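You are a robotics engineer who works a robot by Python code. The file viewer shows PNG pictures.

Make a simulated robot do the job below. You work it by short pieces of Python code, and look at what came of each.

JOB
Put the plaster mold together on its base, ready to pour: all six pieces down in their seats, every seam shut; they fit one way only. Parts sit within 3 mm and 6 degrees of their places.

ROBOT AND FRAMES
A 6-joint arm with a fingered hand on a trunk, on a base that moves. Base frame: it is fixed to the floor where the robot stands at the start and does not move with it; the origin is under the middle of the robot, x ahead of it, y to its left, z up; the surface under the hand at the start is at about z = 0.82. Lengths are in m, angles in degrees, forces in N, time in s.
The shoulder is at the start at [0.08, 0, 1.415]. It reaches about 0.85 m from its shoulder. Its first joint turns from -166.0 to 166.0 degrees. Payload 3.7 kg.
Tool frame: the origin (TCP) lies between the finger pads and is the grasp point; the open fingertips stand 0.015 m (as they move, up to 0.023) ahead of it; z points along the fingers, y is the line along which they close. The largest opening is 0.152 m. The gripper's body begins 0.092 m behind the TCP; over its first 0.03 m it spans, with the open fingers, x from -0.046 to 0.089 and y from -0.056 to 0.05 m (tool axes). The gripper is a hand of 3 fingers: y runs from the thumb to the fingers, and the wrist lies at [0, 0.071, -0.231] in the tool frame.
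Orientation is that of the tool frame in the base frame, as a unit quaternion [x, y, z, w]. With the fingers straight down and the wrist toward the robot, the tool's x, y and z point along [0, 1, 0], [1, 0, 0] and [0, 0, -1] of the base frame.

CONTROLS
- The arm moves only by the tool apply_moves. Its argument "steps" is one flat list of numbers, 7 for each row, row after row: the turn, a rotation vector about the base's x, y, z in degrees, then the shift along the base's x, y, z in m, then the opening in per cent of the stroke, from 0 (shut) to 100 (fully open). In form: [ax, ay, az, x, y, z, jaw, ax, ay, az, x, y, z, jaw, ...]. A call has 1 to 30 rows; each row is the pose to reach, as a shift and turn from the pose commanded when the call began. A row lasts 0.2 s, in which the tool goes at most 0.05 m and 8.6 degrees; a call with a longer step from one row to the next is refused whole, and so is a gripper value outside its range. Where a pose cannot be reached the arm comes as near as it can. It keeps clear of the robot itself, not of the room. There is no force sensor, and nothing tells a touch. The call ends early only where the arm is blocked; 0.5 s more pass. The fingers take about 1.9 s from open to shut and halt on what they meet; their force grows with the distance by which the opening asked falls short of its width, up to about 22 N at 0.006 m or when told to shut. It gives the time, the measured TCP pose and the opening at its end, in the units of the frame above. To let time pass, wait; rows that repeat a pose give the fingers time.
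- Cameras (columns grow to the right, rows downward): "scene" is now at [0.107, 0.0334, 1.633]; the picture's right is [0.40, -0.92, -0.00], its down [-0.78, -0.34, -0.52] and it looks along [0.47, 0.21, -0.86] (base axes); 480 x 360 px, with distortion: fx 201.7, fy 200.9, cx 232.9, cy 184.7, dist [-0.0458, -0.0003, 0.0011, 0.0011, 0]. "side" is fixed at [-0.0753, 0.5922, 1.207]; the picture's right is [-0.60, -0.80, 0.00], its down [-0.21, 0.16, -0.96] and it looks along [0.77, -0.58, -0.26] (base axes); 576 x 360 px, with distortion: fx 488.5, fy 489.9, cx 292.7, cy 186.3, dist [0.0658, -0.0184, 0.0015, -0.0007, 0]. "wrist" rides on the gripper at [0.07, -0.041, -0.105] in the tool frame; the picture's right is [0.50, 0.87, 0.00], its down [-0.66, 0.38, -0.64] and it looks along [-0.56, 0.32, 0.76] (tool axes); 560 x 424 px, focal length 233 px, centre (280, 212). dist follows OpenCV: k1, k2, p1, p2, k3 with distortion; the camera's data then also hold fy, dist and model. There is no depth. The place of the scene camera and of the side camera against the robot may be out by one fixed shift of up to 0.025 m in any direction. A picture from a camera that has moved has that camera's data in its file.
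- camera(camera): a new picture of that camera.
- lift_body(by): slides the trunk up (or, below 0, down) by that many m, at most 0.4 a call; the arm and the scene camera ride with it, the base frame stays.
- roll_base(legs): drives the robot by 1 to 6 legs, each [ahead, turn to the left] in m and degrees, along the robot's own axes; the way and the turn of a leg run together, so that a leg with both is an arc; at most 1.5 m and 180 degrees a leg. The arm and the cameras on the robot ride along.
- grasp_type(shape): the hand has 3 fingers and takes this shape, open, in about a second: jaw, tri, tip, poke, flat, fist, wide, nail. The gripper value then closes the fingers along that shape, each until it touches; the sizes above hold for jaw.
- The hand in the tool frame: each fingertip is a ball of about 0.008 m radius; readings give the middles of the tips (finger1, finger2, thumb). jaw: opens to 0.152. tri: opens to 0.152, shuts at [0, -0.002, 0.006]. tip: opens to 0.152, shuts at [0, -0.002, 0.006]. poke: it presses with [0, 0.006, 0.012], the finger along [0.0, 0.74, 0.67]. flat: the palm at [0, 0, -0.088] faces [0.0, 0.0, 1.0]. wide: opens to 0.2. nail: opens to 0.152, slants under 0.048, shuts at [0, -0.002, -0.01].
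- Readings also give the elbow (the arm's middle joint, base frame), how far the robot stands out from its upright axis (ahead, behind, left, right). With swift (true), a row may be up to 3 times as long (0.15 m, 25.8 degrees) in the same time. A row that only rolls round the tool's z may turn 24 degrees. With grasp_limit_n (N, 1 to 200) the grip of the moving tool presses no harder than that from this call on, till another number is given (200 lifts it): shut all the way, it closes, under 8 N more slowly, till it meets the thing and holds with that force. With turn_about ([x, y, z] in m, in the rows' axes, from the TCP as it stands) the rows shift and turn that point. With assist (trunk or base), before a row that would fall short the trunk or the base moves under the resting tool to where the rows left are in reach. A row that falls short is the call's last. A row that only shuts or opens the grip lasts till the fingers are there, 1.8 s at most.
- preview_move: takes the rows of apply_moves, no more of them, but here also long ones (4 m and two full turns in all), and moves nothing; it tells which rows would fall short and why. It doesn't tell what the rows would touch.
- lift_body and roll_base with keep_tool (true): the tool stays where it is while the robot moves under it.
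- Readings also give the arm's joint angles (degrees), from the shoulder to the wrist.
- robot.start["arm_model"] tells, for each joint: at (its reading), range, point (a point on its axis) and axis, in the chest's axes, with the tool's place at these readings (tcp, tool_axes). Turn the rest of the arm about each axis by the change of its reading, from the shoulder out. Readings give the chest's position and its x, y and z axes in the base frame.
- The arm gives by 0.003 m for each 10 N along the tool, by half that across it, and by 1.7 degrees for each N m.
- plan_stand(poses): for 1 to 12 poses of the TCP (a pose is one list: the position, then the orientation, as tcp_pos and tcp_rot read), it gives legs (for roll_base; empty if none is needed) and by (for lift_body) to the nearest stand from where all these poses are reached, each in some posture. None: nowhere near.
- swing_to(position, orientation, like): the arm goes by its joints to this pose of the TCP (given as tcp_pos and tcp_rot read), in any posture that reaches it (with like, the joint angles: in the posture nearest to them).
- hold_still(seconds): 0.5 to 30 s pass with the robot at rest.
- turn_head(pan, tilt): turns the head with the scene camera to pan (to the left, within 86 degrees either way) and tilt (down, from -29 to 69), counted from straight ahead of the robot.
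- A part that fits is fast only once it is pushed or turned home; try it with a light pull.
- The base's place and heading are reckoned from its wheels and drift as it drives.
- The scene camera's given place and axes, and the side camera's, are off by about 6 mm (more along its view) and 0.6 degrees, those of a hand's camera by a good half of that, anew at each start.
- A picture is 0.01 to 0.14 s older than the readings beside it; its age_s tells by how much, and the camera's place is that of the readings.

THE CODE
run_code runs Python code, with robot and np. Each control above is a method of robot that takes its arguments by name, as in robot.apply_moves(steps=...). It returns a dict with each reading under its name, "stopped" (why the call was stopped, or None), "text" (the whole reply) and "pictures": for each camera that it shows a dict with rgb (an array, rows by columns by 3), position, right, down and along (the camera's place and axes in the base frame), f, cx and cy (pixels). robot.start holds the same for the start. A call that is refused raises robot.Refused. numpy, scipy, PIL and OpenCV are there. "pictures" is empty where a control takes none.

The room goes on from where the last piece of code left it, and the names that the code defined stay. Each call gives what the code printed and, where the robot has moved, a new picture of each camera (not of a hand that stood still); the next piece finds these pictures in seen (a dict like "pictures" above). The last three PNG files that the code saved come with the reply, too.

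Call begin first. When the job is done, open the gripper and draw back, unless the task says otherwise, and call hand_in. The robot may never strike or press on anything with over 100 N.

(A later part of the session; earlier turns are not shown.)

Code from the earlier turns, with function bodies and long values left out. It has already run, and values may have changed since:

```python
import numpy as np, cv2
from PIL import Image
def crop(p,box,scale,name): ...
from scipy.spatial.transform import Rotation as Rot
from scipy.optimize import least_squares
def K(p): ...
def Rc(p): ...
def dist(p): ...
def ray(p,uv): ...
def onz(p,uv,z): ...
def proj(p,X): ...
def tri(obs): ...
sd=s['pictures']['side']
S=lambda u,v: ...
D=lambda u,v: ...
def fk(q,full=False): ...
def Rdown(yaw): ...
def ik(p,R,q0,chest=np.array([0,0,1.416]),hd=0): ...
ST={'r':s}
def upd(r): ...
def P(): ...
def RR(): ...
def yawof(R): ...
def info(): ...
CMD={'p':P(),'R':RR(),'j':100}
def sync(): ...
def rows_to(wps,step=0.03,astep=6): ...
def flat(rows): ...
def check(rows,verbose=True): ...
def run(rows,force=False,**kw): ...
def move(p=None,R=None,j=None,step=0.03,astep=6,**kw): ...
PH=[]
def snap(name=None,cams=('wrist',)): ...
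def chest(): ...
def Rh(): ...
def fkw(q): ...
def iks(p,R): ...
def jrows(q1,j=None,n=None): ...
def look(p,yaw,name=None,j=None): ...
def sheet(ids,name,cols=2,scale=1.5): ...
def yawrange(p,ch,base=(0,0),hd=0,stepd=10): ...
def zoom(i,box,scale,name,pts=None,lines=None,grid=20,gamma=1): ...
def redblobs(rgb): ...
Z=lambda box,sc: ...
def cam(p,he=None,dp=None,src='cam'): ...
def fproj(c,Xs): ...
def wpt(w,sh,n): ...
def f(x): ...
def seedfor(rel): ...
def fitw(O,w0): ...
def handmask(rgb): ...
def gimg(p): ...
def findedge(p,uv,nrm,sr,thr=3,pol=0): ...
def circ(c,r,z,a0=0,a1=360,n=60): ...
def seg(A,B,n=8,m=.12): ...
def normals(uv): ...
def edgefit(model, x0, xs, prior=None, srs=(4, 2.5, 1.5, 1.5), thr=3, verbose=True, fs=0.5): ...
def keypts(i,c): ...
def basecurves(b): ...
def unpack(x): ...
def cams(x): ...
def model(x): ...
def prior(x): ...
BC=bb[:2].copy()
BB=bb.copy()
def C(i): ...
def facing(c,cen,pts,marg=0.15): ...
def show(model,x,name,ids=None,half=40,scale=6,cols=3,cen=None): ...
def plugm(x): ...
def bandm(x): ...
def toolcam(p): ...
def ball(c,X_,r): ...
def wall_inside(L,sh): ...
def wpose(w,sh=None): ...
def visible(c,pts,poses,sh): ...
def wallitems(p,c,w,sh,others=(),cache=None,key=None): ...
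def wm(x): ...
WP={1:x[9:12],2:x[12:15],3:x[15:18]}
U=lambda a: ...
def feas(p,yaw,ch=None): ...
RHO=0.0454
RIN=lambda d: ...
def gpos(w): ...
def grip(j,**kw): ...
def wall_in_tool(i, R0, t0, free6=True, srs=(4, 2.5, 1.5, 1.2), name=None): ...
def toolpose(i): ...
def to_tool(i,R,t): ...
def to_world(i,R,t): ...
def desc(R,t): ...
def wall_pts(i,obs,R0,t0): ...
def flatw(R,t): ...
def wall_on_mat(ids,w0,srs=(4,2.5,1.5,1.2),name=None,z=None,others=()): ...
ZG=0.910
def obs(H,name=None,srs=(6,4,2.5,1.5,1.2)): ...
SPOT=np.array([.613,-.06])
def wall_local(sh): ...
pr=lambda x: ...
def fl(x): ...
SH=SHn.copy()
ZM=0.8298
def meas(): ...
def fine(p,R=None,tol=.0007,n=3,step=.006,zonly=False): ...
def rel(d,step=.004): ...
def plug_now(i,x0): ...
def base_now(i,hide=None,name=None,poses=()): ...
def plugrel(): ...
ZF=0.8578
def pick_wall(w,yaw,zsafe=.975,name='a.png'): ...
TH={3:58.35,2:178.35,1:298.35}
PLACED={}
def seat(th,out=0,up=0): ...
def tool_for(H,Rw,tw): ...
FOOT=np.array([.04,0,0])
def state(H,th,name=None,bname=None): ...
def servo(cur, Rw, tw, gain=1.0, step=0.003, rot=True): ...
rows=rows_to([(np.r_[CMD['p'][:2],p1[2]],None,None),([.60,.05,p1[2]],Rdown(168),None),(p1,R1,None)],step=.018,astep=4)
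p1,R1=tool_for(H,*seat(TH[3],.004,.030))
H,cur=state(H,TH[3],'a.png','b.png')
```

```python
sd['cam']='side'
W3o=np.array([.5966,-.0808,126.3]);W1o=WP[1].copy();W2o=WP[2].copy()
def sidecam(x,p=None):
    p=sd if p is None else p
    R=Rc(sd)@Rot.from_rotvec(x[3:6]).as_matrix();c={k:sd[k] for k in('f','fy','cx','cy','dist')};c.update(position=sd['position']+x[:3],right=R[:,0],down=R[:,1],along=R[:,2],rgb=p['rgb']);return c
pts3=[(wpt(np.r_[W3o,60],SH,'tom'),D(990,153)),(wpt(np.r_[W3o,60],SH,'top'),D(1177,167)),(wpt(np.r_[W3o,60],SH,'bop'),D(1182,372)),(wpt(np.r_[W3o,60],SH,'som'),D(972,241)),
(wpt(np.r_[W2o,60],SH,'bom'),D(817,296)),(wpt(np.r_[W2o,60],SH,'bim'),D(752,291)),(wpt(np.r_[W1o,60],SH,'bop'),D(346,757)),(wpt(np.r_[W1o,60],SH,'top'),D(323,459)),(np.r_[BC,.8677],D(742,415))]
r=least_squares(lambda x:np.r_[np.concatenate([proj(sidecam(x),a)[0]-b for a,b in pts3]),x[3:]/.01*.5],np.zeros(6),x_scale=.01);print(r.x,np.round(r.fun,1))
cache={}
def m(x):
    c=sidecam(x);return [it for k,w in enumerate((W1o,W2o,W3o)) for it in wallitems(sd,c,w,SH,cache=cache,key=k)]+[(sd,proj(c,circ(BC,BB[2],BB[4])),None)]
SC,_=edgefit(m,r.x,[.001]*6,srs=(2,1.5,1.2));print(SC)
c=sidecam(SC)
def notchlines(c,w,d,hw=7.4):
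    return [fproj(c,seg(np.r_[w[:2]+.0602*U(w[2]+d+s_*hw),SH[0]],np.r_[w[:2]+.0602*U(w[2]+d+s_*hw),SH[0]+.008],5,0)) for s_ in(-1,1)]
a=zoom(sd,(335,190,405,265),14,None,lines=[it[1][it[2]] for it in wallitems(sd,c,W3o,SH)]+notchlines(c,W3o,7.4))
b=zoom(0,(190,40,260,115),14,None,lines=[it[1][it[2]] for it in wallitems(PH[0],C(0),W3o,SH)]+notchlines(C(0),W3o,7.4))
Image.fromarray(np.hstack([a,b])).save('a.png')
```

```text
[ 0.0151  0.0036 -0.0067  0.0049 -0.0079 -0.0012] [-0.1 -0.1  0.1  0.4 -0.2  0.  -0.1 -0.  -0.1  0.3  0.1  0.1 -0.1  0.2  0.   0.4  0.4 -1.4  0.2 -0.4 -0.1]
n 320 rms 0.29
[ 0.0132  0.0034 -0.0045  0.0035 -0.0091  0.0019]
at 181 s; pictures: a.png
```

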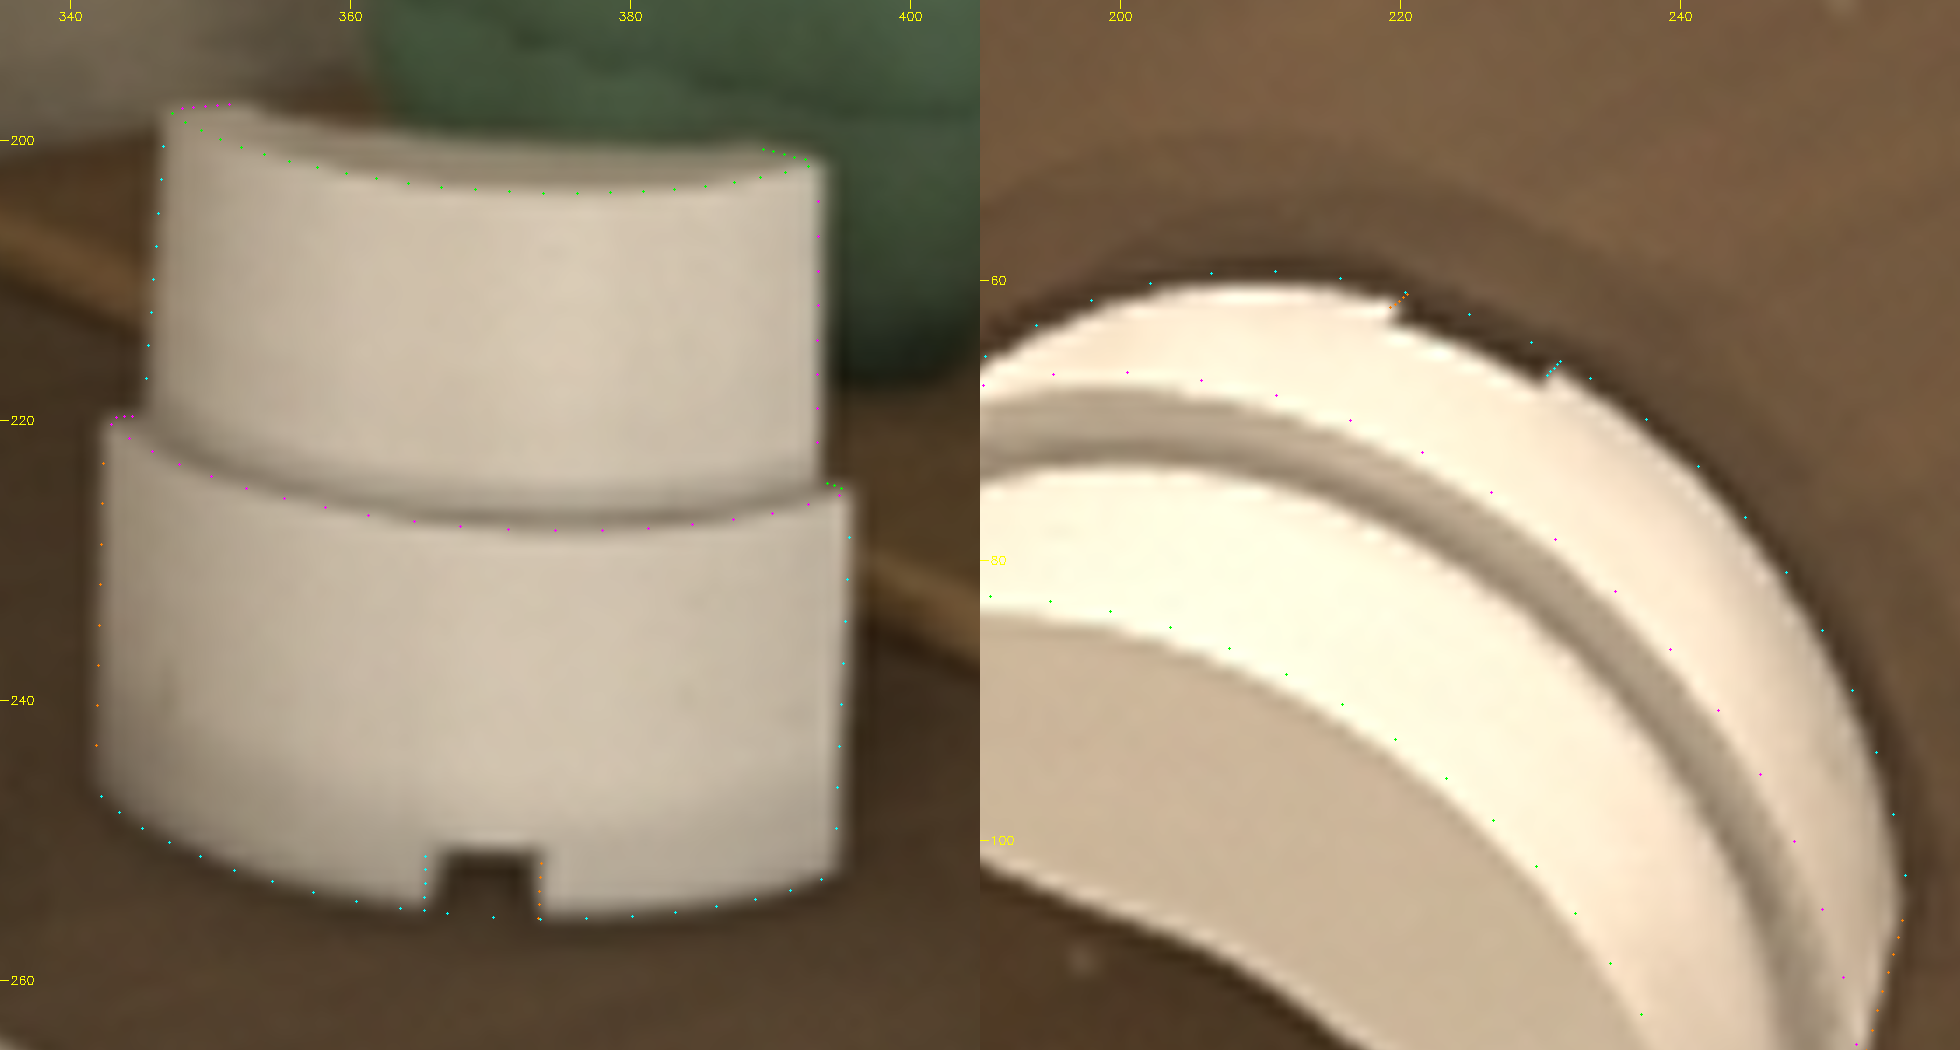

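```python
TH={3:58.2,2:178.2,1:298.2};th=TH[3]
servo(cur,*seat(th,.002,.013),step=.004);H,cur=state(H,th)
servo(cur,*seat(th,.0005,.010),gain=.8);H,cur=state(H,th)
servo(cur,*seat(th,.0004,.004),gain=.6,step=.002);H,cur=state(H,th,'a.png')
```

```text
80 foot out/side/up mm [ 1.9 -1.3 13.3] rot(roll,lean out,turn) [-0.19  0.35 -0.27] | bs [ 0.3  0.7 -0.4] cmd-meas [-0.5  0.3  1. ] ['n 80 rms 0.27', 'n 89 rms 0.24'] gap 0.0278
81 foot out/side/up mm [0.2 1.3 9.4] rot(roll,lean out,turn) [0.43 0.47 0.14] | bs [-0.4  0.  -0.4] cmd-meas [ 0.3 -0.1  1.5] ['n 81 rms 0.22', 'n 87 rms 0.24'] gap 0.0277
82 foot out/side/up mm [-0.3  0.7  4.6] rot(roll,lean out,turn) [0.48 0.24 0.18] | bs [ 0.3  0.5 -0.4] cmd-meas [0.4 0.5 0.9] ['n 81 rms 0.23', 'n 87 rms 0.26'] gap 0.0279
at 186 s; pictures: scene, wrist, side, a.png
```

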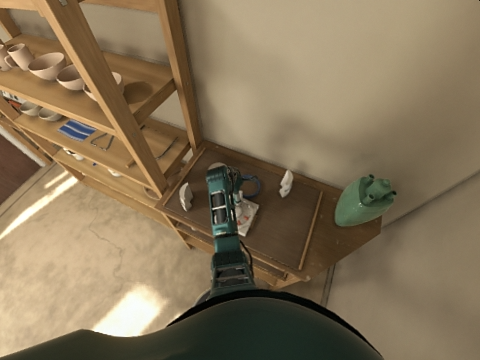

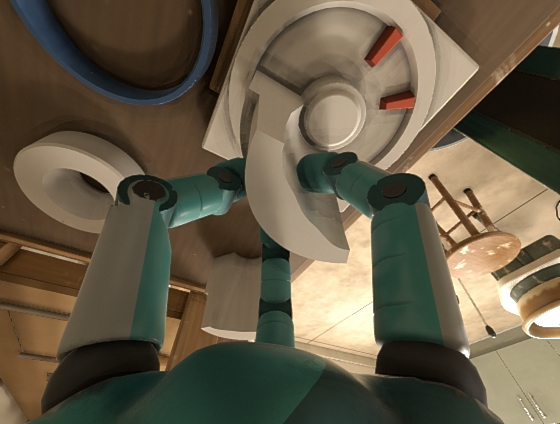

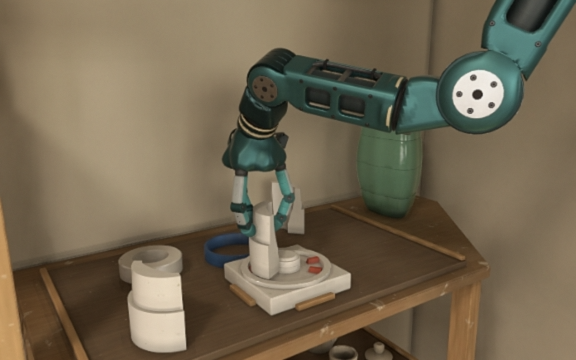

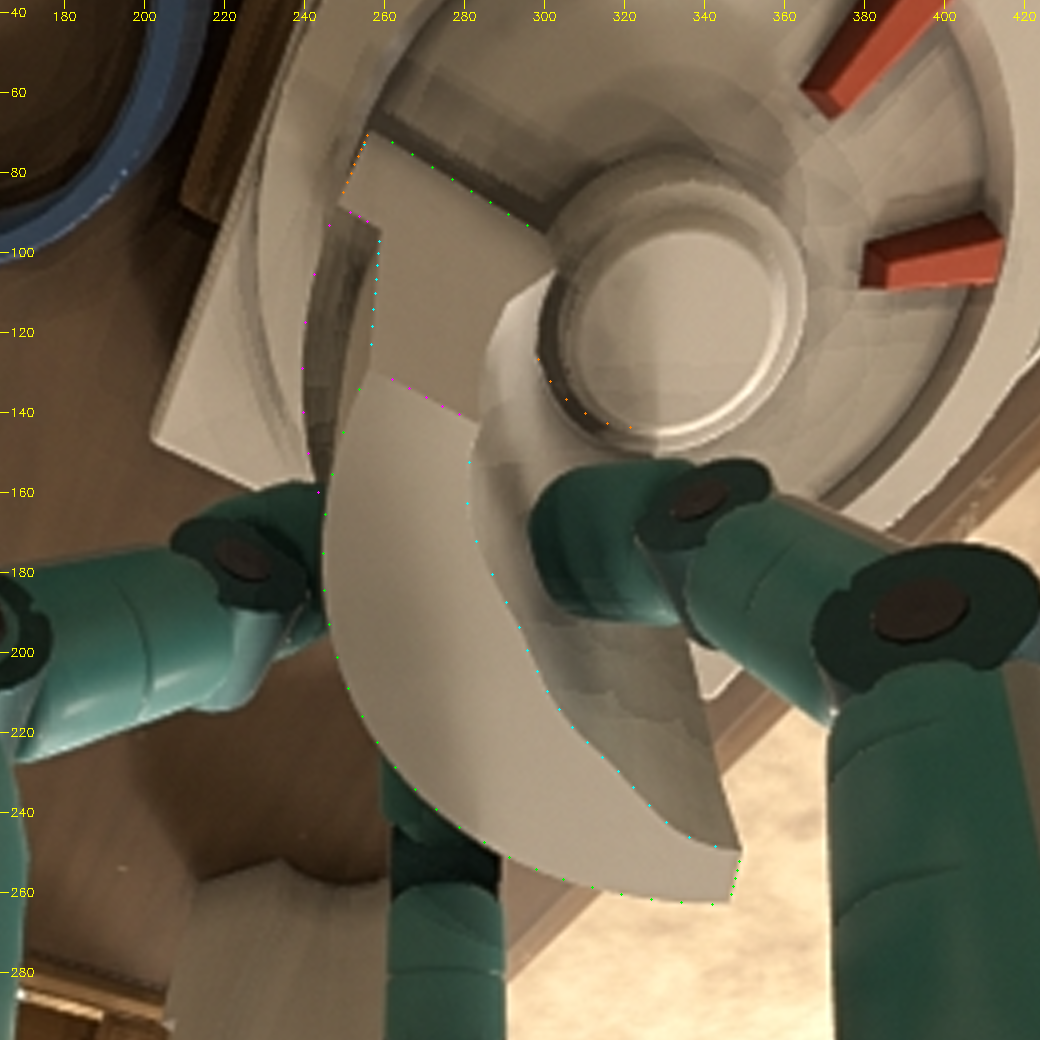

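```python
servo(cur,*seat(th,.0004,.000),gain=.5,step=.002);H,cur=state(H,th)
rel([0,0,-.0015]);H,cur=state(H,th,'a.png')
```

```text
83 foot out/side/up mm [ 0.9 -0.2  0.1] rot(roll,lean out,turn) [ 0.17 -0.08  0.21] | bs [ 0.  -0.2  0.1] cmd-meas [-0.3  0.3  0.8] ['n 80 rms 0.24', 'n 86 rms 0.26'] gap 0.0279
84 foot out/side/up mm [ 1.  -0.4 -0.4] rot(roll,lean out,turn) [ 0.1  -0.01  0.1 ] | bs [ 0.2  0.1 -0.4] cmd-meas [-0.5  0.2  0. ] ['n 81 rms 0.24', 'n 84 rms 0.25'] gap 0.0282
at 189 s; pictures: scene, wrist, side, a.png
```

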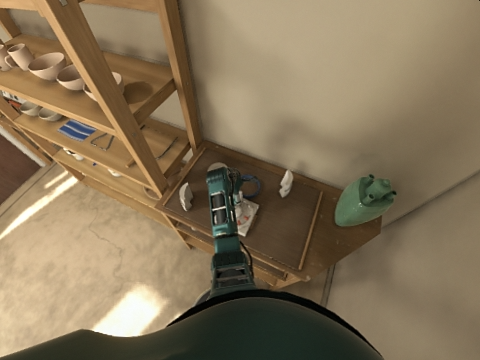

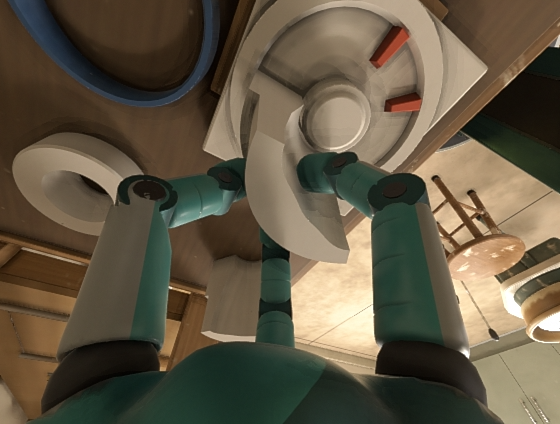

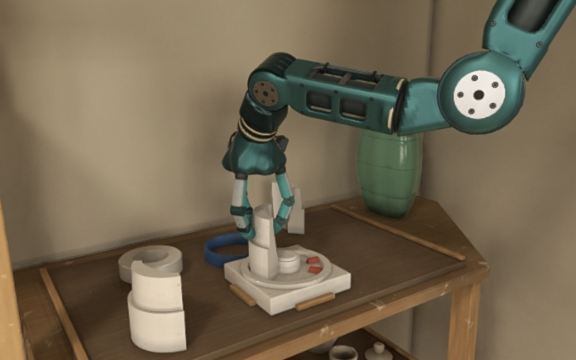

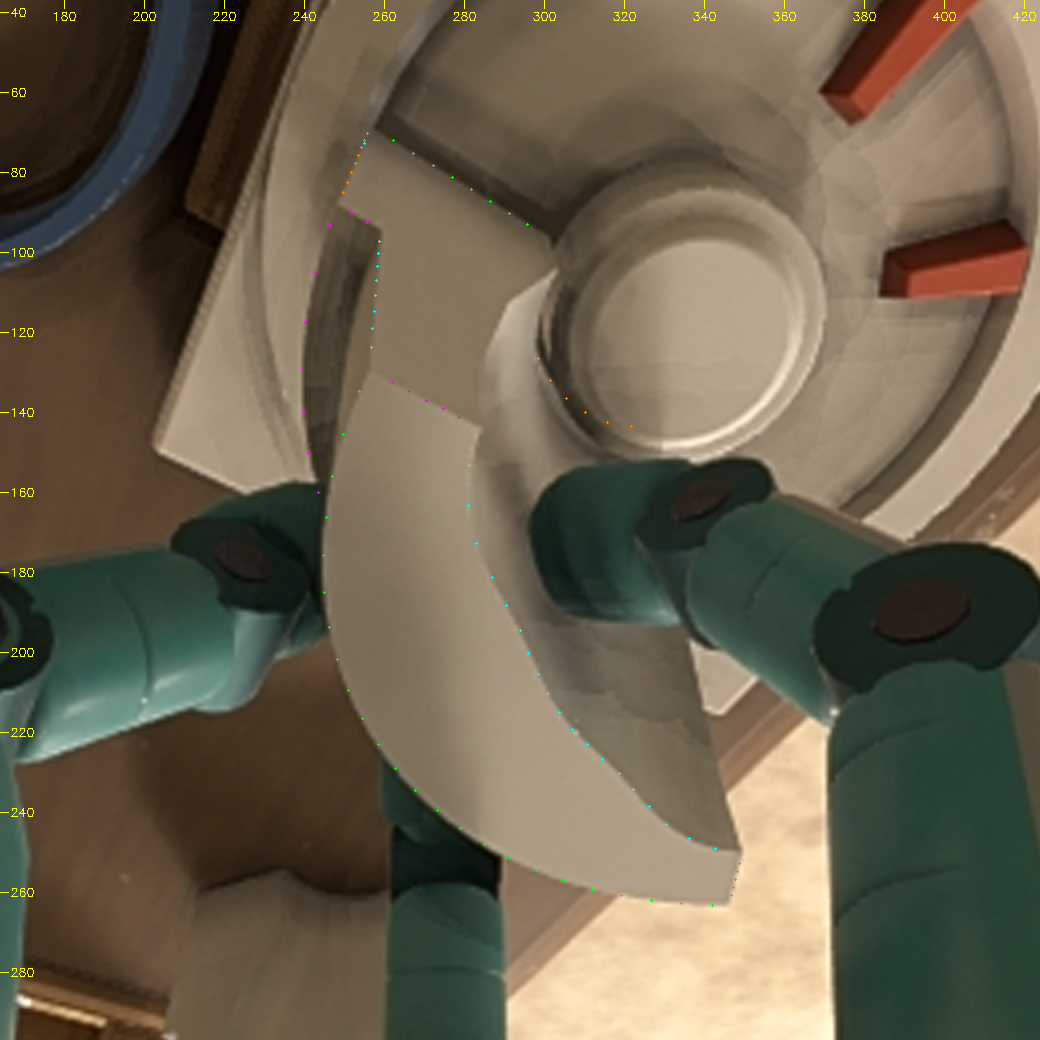

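```python
grip(21);H,cur=state(H,th);grip(34);H,cur=state(H,th);PLACED[3]=cur
move(CMD['p']+[0,0,.06],step=.012);upd(robot.hold_still(seconds=.5));i=snap()[0]
H,cur=state(to_tool(i,*cur),th,'a.png')
```

```text
gap 0.0306 [[0.0222, 0.0133, 0.006], [-0.0177, 0.0107, 0.0049], [-0.0001, -0.0212, 0.0058]]
85 foot out/side/up mm [ 0.9 -0.4 -0.3] rot(roll,lean out,turn) [ 0.08 -0.01  0.11] | bs [ 0.2  0.1 -0.5] cmd-meas [-0.6 -0.2 -0.3] ['n 77 rms 0.21', 'n 83 rms 0.24'] gap 0.0306
gap 0.0502 [[0.0288, 0.017, 0.007], [-0.029, 0.0167, 0.0056], [-0.0002, -0.0349, 0.0062]]
86 foot out/side/up mm [ 0.8 -0.3 -0.5] rot(roll,lean out,turn) [0.12 0.01 0.12] | bs [ 0.2  0.2 -0.3] cmd-meas [-0.3  0.2  0.5] ['n 84 rms 0.20', 'n 84 rms 0.22'] gap 0.0502
88 foot out/side/up mm [ 0.9 -0.5 -0.4] rot(roll,lean out,turn) [ 0.16 -0.05  0.16] | bs [ 0.9  0.3 -0.3] cmd-meas [0.1 0.4 0.7] ['n 94 rms 0.23', 'n 91 rms 0.22'] gap 0.0502
at 193 s; pictures: scene, wrist, side, a.png
```

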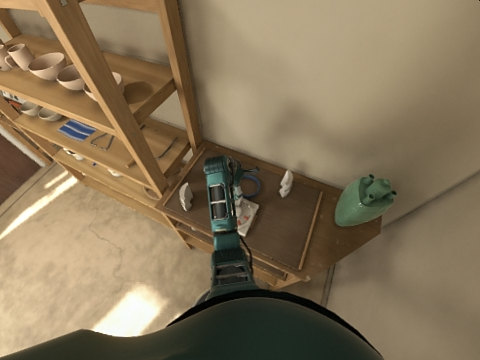

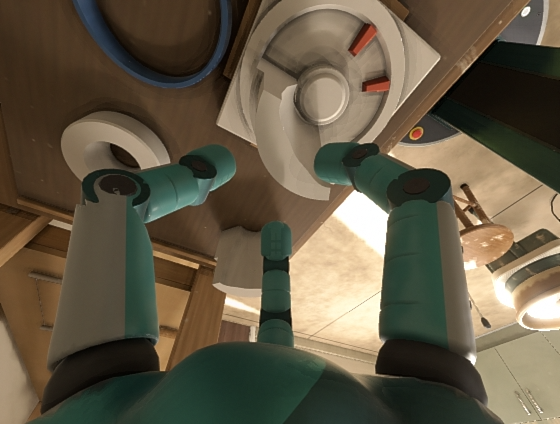

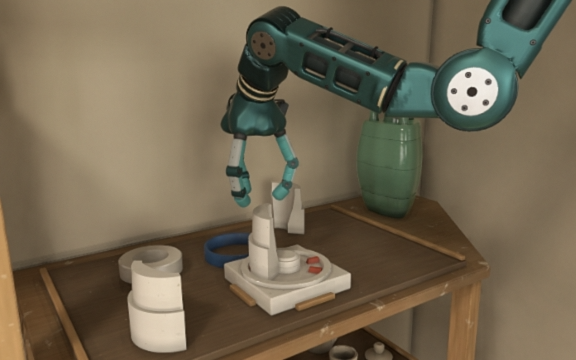

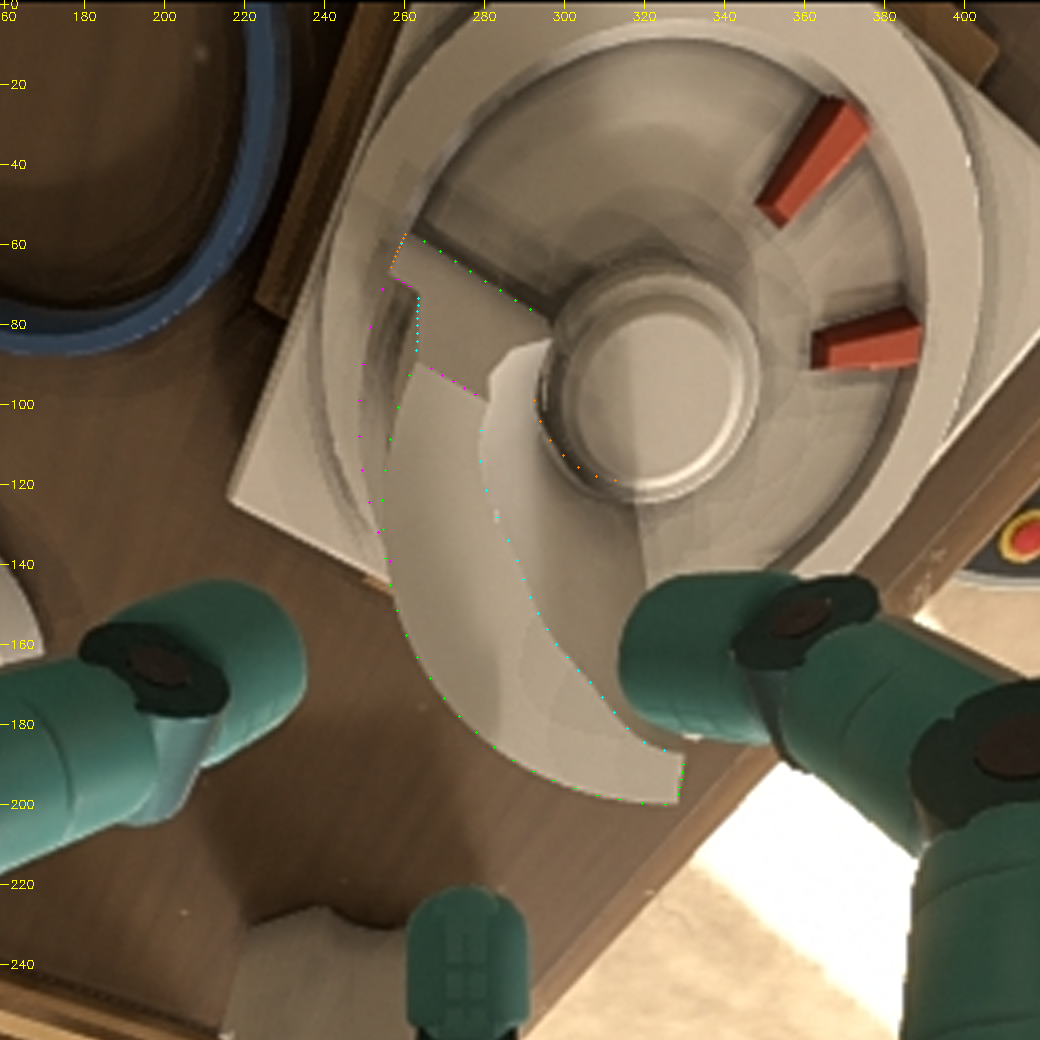

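```python
g=gpos(WP[2]);print(g,WP[2],gpos(WP[1]),WP[1])
for ch in (1.475,1.43,1.39,1.35,1.30):
    print(ch,'W2',feas([*g,ZG],159,ch),'|',feas([*g,.98],159,ch),'|',feas([*SPOT,.93],150,ch),'| W1',[feas([*gpos(WP[1]),ZG],y,ch) for y in (109.6,215,220,229.6)])
```

```text
[ 0.7759 -0.0138] [  0.7688   0.031  279.0406] [0.523  0.4049] [  0.5382   0.3621 109.5793]
1.475 W2        --         |   50  30  -44 -147 |   14  85  -63 -150 | W1 ['       --        ', '  32  50  -45 -157', '  32  51  -44 -165', '       --        ']
1.43 W2        --         |   47  46  -57 -153 |   15  93  -72 -153 | W1 ['       --        ', '  30  63  -56 -160', '  30  64  -55 -167', '       --        ']
1.39 W2   49  37  -49 -150 |   47  54  -65 -156 |   16  99  -80 -156 | W1 ['       --        ', '  31  72  -64 -162', '  30  72  -63 -168', '       --        ']
1.35 W2   47  48  -59 -154 |   49  60  -72 -158 |   19 105  -87 -158 | W1 ['       --        ', '  32  78  -72 -164', '  32  79  -71 -169', '       --        ']
1.3 W2   48  58  -69 -157 |   52  65  -80 -160 |   23 110  -97 -161 | W1 ['       --        ', '  34  84  -81 -165', '  34  85  -80 -170', '       --        ']
at 193 s; pictures: none, as the robot has not moved
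```

```python
def trunk(to):
    d=to-chest()[2];p=CMD['p'].copy();c0=chest()[2];upd(robot.lift_body(by=float(d)));upd(robot.hold_still(seconds=.5));sync();info()
move(CMD['p']+[0,0,.03]);move([.68,0.0,1.10],159);trunk(1.38)
H=pick_wall(WP[2],159,.985)
```

```text
t 198.0 tcp [ 0.6804 -0.0026  1.0057] yaw 159.06 z [-0.0022 -0.0039 -1.    ] gap 0.0502 q [-3.2, 32.4, 0.0, 93.1, -15.4, -88.3, -160.6] chest [0.0899, -0.0004, 1.3832]
n 70 rms 0.19
wall [  0.7687   0.032  279.6125   0.8289] [0.0001 0.0001 0.2307 0.0003]
t 202.1 tcp [ 0.7737 -0.0118  0.9085] yaw 159.54 z [-0.0011  0.0016 -1.    ] gap 0.0537 q [-1.3, 48.3, 0.0, 40.4, -17.6, -52.1, -151.8] chest [0.0898, -0.0004, 1.3832]
n 85 rms 0.19
shift [0.0002 0.0003 0.0013] rot [-0.0571 -0.2694 -0.0996] sd [0.0001 0.0002 0.0002] [0.1691 0.1218 0.2752]
axis foot [0.7684 0.0324 0.8286] th 279.71 tilt [-0.0411 -0.2723]
grip point in tool [ 0.0003 -0.0015  0.0006]
at 202 s; pictures: scene, wrist, side, a.png
```

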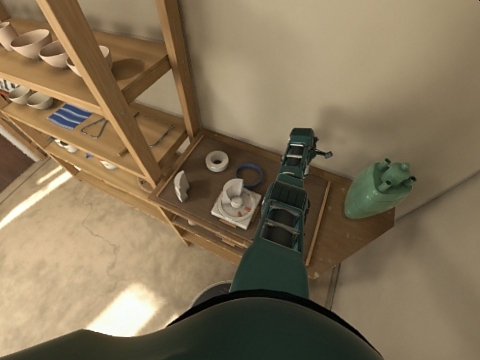

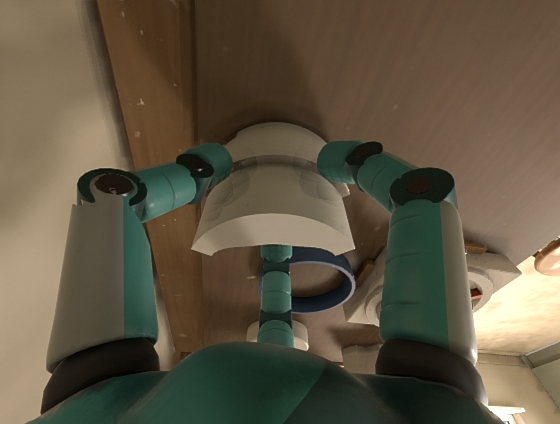

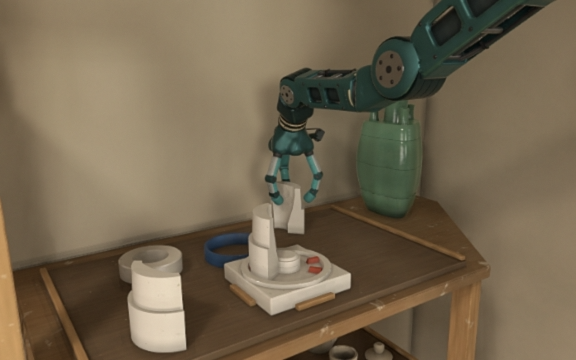

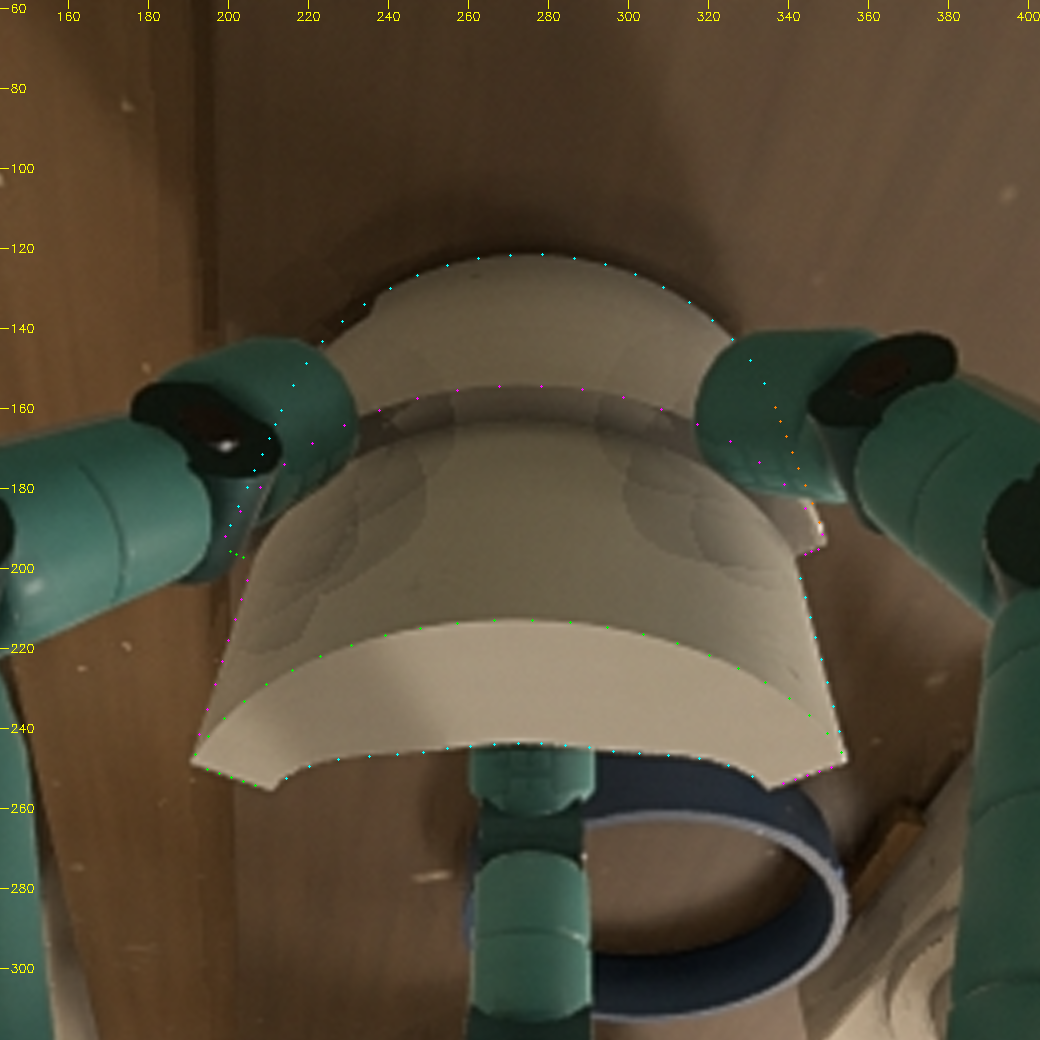

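```python
i=len(PH)-1;Rw,tw=to_world(i,*H);q=onz(C(i),[(237.5,131.5)],tw[2])[0]-tw;print('notch edge',np.degrees(np.arctan2(q[1],q[0]))%360-flatw(Rw,tw)[2],np.hypot(*q[:2]))
grip(25);grip(15);H=obs(H)
rel([0,0,.005],step=.002);rel([0,0,.015],step=.004);H=obs(H)
move([*SPOT,.93],140,step=.015,astep=4);H=obs(H)
r=upd(robot.lift_body(by=float(1.476-chest()[2]),keep_tool=True));upd(robot.hold_still(seconds=.5));sync();info();H=obs(H,'a.png')
```

```text
notch edge 29.546481675861173 0.06051877231715466
gap 0.0376 [[0.0241, 0.0145, 0.006], [-0.0229, 0.0129, 0.0061], [0.0001, -0.0285, 0.0061]]
gap 0.029 [[0.0165, 0.0099, 0.0052], [-0.0203, 0.0114, 0.0065], [0.0004, -0.0194, 0.0056]]
n 79 rms 0.14
shift [-0.0018  0.0022 -0.001 ] rot [0.6843 1.0136 0.0532] sd [0.0002 0.0002 0.0002] [0.132  0.1135 0.2626]
    91 axis foot [0.7683 0.0312 0.829 ] th 279.65 tilt [-0.3168  0.9918] tips [[0.0165, 0.0099, 0.0052], [-0.0203, 0.0114, 0.0065], [0.0004, -0.0194, 0.0056]] 0.029
n 81 rms 0.16
shift [-0.0001  0.0003 -0.0003] rot [ 0.6622 -0.2783  0.1746] sd [0.0002 0.0002 0.0002] [0.1253 0.112  0.2594]
    92 axis foot [0.7695 0.0325 0.8491] th 279.45 tilt [-0.9935  0.9379] tips [[0.0164, 0.0088, 0.0038], [-0.0184, 0.0112, 0.0046], [0.0001, -0.0196, 0.0045]] 0.0294
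n 79 rms 0.21
shift [-0.0001 -0.0002  0.0003] rot [-0.6665 -0.2066 -0.1993] sd [0.0002 0.0002 0.0002] [0.1316 0.1188 0.3071]
    93 axis foot [ 0.6208 -0.0151  0.8505] th 260.19 tilt [-0.2566  0.6739] tips [[0.0158, 0.0101, 0.005], [-0.0184, 0.0112, 0.0046], [0.0001, -0.0196, 0.0045]] 0.0289
t 215.6 tcp [ 0.6128 -0.0598  0.93  ] yaw 140.05 z [ 0.  0. -1.] gap 0.0283 q [2.1, 15.3, 0.0, 83.6, -25.2, -67.5, -138.8] chest [0.0894, -0.0002, 1.474]
n 82 rms 0.24
shift [ 0.0001 -0.0002  0.    ] rot [-0.8979  0.3285 -0.0844] sd [0.0002 0.0002 0.0002] [0.1352 0.1162 0.278 ]
    94 axis foot [ 0.6195 -0.0137  0.8505] th 260.33 tilt [0.6392 0.3267] tips [[0.0166, 0.0095, 0.0041], [-0.0184, 0.0112, 0.0046], [0.0001, -0.0196, 0.0045]] 0.0283
at 216 s; pictures: scene, wrist, side, a.png
```

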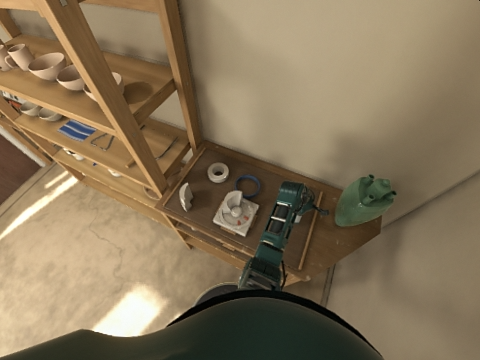

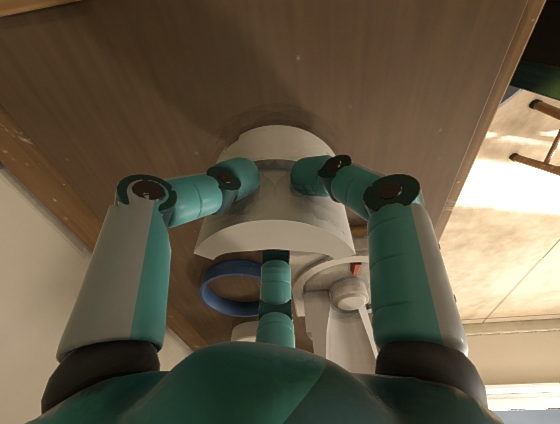

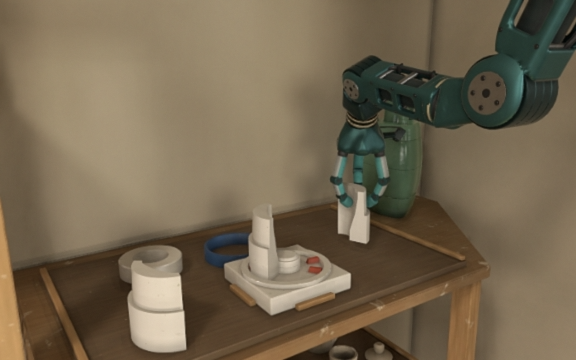

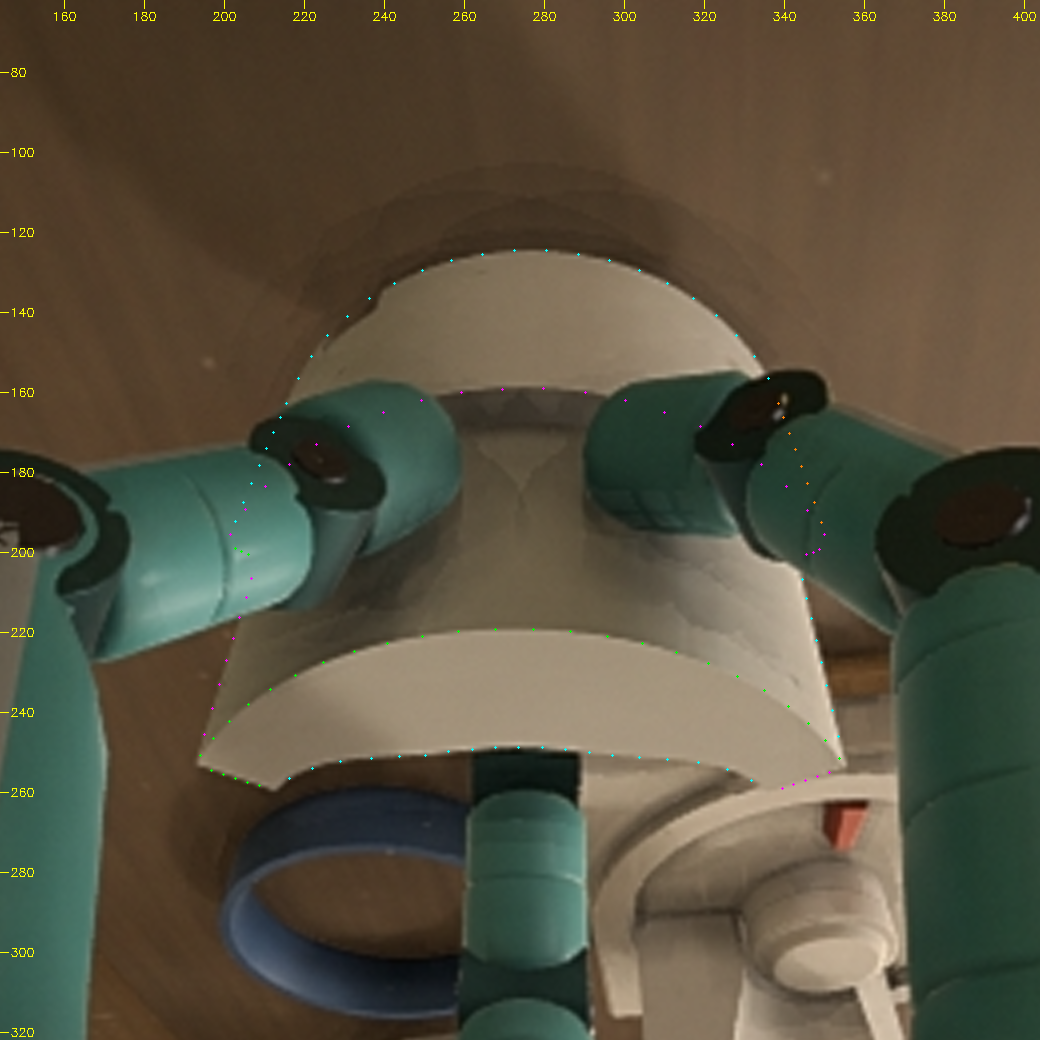

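```python
def setdown(H):
    i=snap()[0];Rw,tw=to_world(i,*H);dz=(Rw@FOOT+tw)[2]-ZM+.0005
    rel([0,0,-dz],step=.003);H=obs(H);grip(21);grip(36);H=obs(H);return H,flatw(*to_world(len(PH)-1,*H))
run(rows_to([([*SPOT,.922],Rdown(100),None),([*SPOT,.922],Rdown(38),None)],step=.012,astep=5));upd(robot.hold_still(seconds=.5));H=obs(H)
H,wcur=setdown(H);grip(100)
move([*SPOT,.92],38);move([*SPOT,.935],70);move([*SPOT,.96],100);move([*SPOT,.975],130)
WP[2]=wcur;H=pick_wall(wcur,wcur[2],.975)
```

```text
n 78 rms 0.18
shift [-0.      0.0004  0.0001] rot [ 0.3358 -0.2604  0.1523] sd [0.0002 0.0002 0.0002] [0.1375 0.1122 0.2562]
    95 axis foot [ 0.6551 -0.0768  0.8425] th 157.89 tilt [ 0.34   -0.0633] tips [[0.0166, 0.0095, 0.0041], [-0.0184, 0.0112, 0.0046], [0.0001, -0.0196, 0.0045]] 0.029
n 77 rms 0.19
shift [-0. -0. -0.] rot [-0.0998 -0.0324 -0.0309] sd [0.0002 0.0002 0.0002] [0.1433 0.1126 0.2562]
    97 axis foot [ 0.6567 -0.0774  0.8298] th 158.06 tilt [ 0.2241 -0.108 ] tips [[0.0166, 0.0095, 0.0041], [-0.0184, 0.0112, 0.0046], [0.0001, -0.0196, 0.0045]] 0.0289
gap 0.0321 [[0.0183, 0.0097, 0.0045], [-0.0218, 0.0135, 0.0065], [0.0003, -0.0209, 0.0048]]
gap 0.0546 [[0.0313, 0.0182, 0.006], [-0.0315, 0.0175, 0.0062], [0.0004, -0.0355, 0.0056]]
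n 89 rms 0.20
shift [ 0.0001 -0.0003  0.0011] rot [-0.1785 -0.1693 -0.005 ] sd [0.0002 0.0002 0.0002] [0.1719 0.1208 0.2692]
    98 axis foot [ 0.6569 -0.0776  0.8288] th 158.07 tilt [-0.0815 -0.0698] tips [[0.0313, 0.0182, 0.006], [-0.0315, 0.0175, 0.0062], [0.0004, -0.0355, 0.0056]] 0.0546
gap 0.1513 [[0.0732, 0.042, 0.0072], [-0.0724, 0.0415, 0.006], [0.0001, -0.0845, 0.0063]]
n 77 rms 0.25
wall [  0.6556  -0.077  158.0083   0.8297] [0.0001 0.0002 0.1279 0.0003]
t 237.4 tcp [ 0.6133 -0.0608  0.9117] yaw 157.82 z [ 0.0028 -0.0005 -1.    ] gap 0.0546 q [5.0, 13.8, 0.0, 81.7, -13.1, -57.3, -159.5] chest [0.0896, -0.0005, 1.4742]
n 93 rms 0.29
shift [0.0007 0.0005 0.0003] rot [0.0423 0.1367 0.0344] sd [0.0001 0.0001 0.0002] [0.0853 0.1243 0.1068]
axis foot [ 0.6549 -0.0777  0.8294] th 157.97 tilt [0.0126 0.1424]
grip point in tool [0.0001 0.0007 0.0026]
at 237 s; pictures: scene, wrist, side, a.png
```

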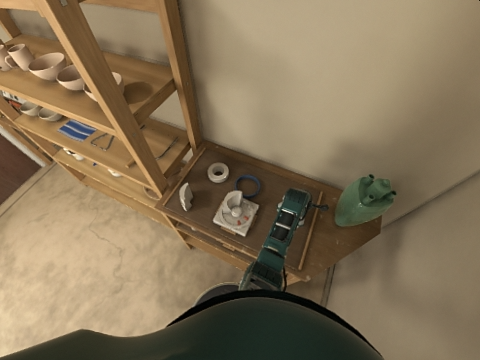

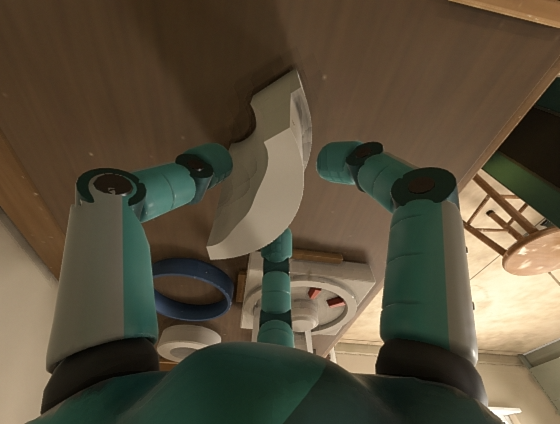

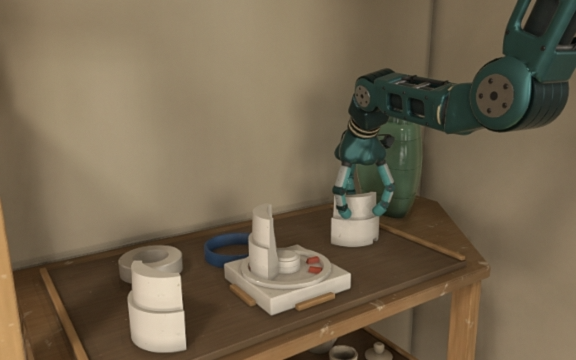

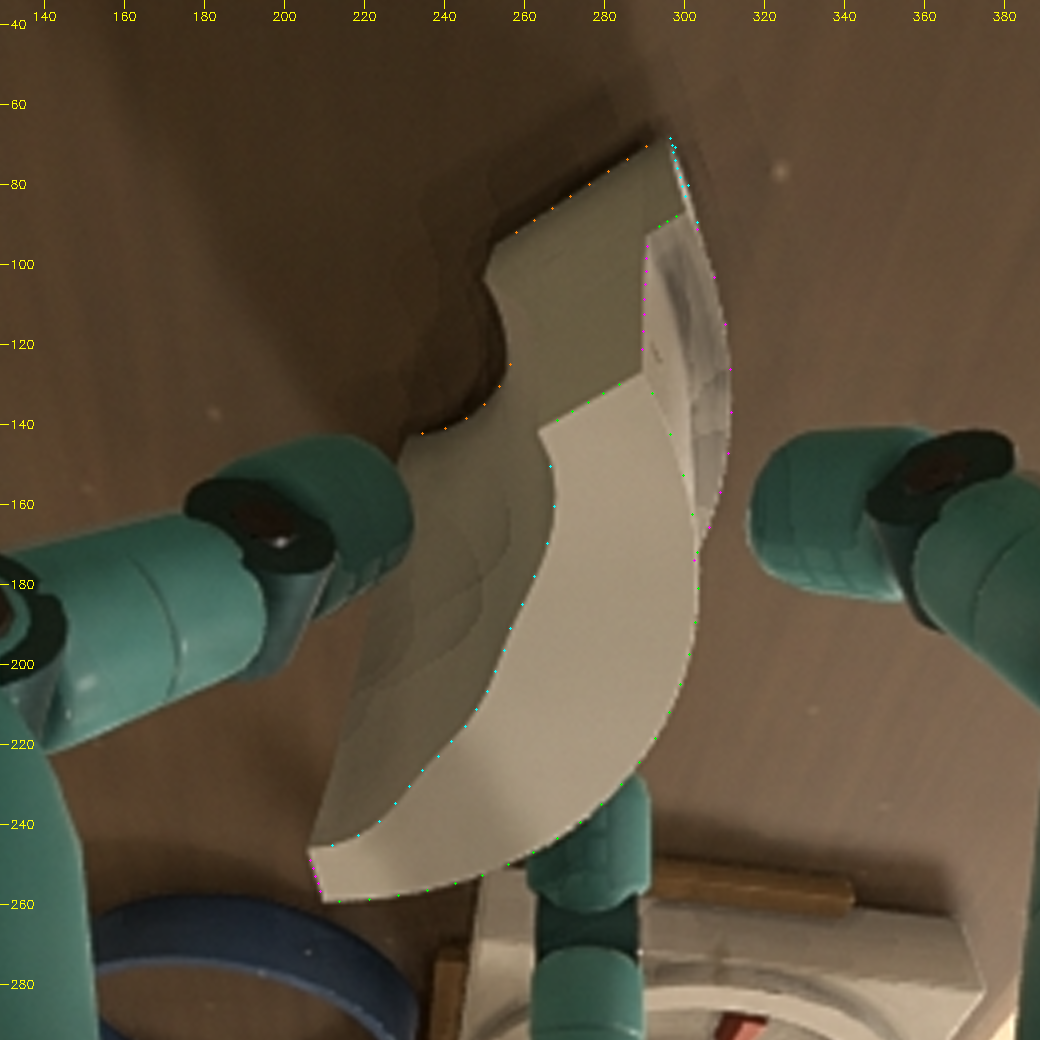

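```python
rel([0,0,-.0015]);grip(25);grip(15);H=obs(H)
rel([0,0,.005],step=.002);rel([0,0,.015],step=.004);H=obs(H)
th=TH[2]
p1,R1=tool_for(H,*seat(th,.020,.035));print(p1,yawof(R1))
rows=rows_to([(np.r_[CMD['p'][:2],p1[2]],None,None),([.50,.03,p1[2]],Rdown(164),None),(p1,R1,None)],step=.018,astep=4);check(rows);print(robot.preview_move(steps=flat(rows))['text']);run(rows);upd(robot.hold_still(seconds=1))
H,cur=state(H,th,'a.png','b.png')
```

```text
gap 0.0372 [[0.0234, 0.0137, 0.0062], [-0.0241, 0.014, 0.0072], [-0.0001, -0.0271, 0.0058]]
gap 0.0279 [[0.0177, 0.0103, 0.005], [-0.0164, 0.0104, 0.006], [0.0001, -0.0224, 0.0056]]
n 86 rms 0.24
shift [-0.0001 -0.0012 -0.0025] rot [-0.689  -0.1658 -0.2972] sd [0.0001 0.0001 0.0002] [0.0818 0.1196 0.1013]
    101 axis foot [ 0.6555 -0.0775  0.8289] th 158.18 tilt [ 0.6883 -0.2779] tips [[0.0177, 0.0103, 0.005], [-0.0164, 0.0104, 0.006], [0.0001, -0.0224, 0.0056]] 0.0279
n 83 rms 0.24
shift [ 0.0001 -0.0001  0.0001] rot [-0.4084  0.2431 -0.1258] sd [0.0001 0.0001 0.0002] [0.081  0.1171 0.1032]
    102 axis foot [ 0.6552 -0.0756  0.8474] th 158.36 tilt [ 1.3322 -0.1963] tips [[0.0177, 0.0103, 0.005], [-0.0164, 0.0104, 0.006], [0.0001, -0.0224, 0.0056]] 0.0276
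[0.4896 0.1614 0.973 ] 177.56208669572442
check err 0.0000 margin 9.3 [ -34.    1.  112.  -23.  -78. -146.]
every row is in reach
fingertips at the last pose, as now bent (base frame): [[0.479, 0.144, 0.968], [0.48, 0.179, 0.968], [0.511, 0.161, 0.968]]
103 foot out/side/up mm [18.6 -0.4 35.6] rot(roll,lean out,turn) [-0.35  0.48 -0.2 ] | bs [0.1 0.3 0.3] cmd-meas [-0.5  0.2 -0.6] ['n 82 rms 0.24', 'n 33 rms 0.23'] gap 0.0288
at 251 s; pictures: scene, wrist, side, a.png, b.png
```

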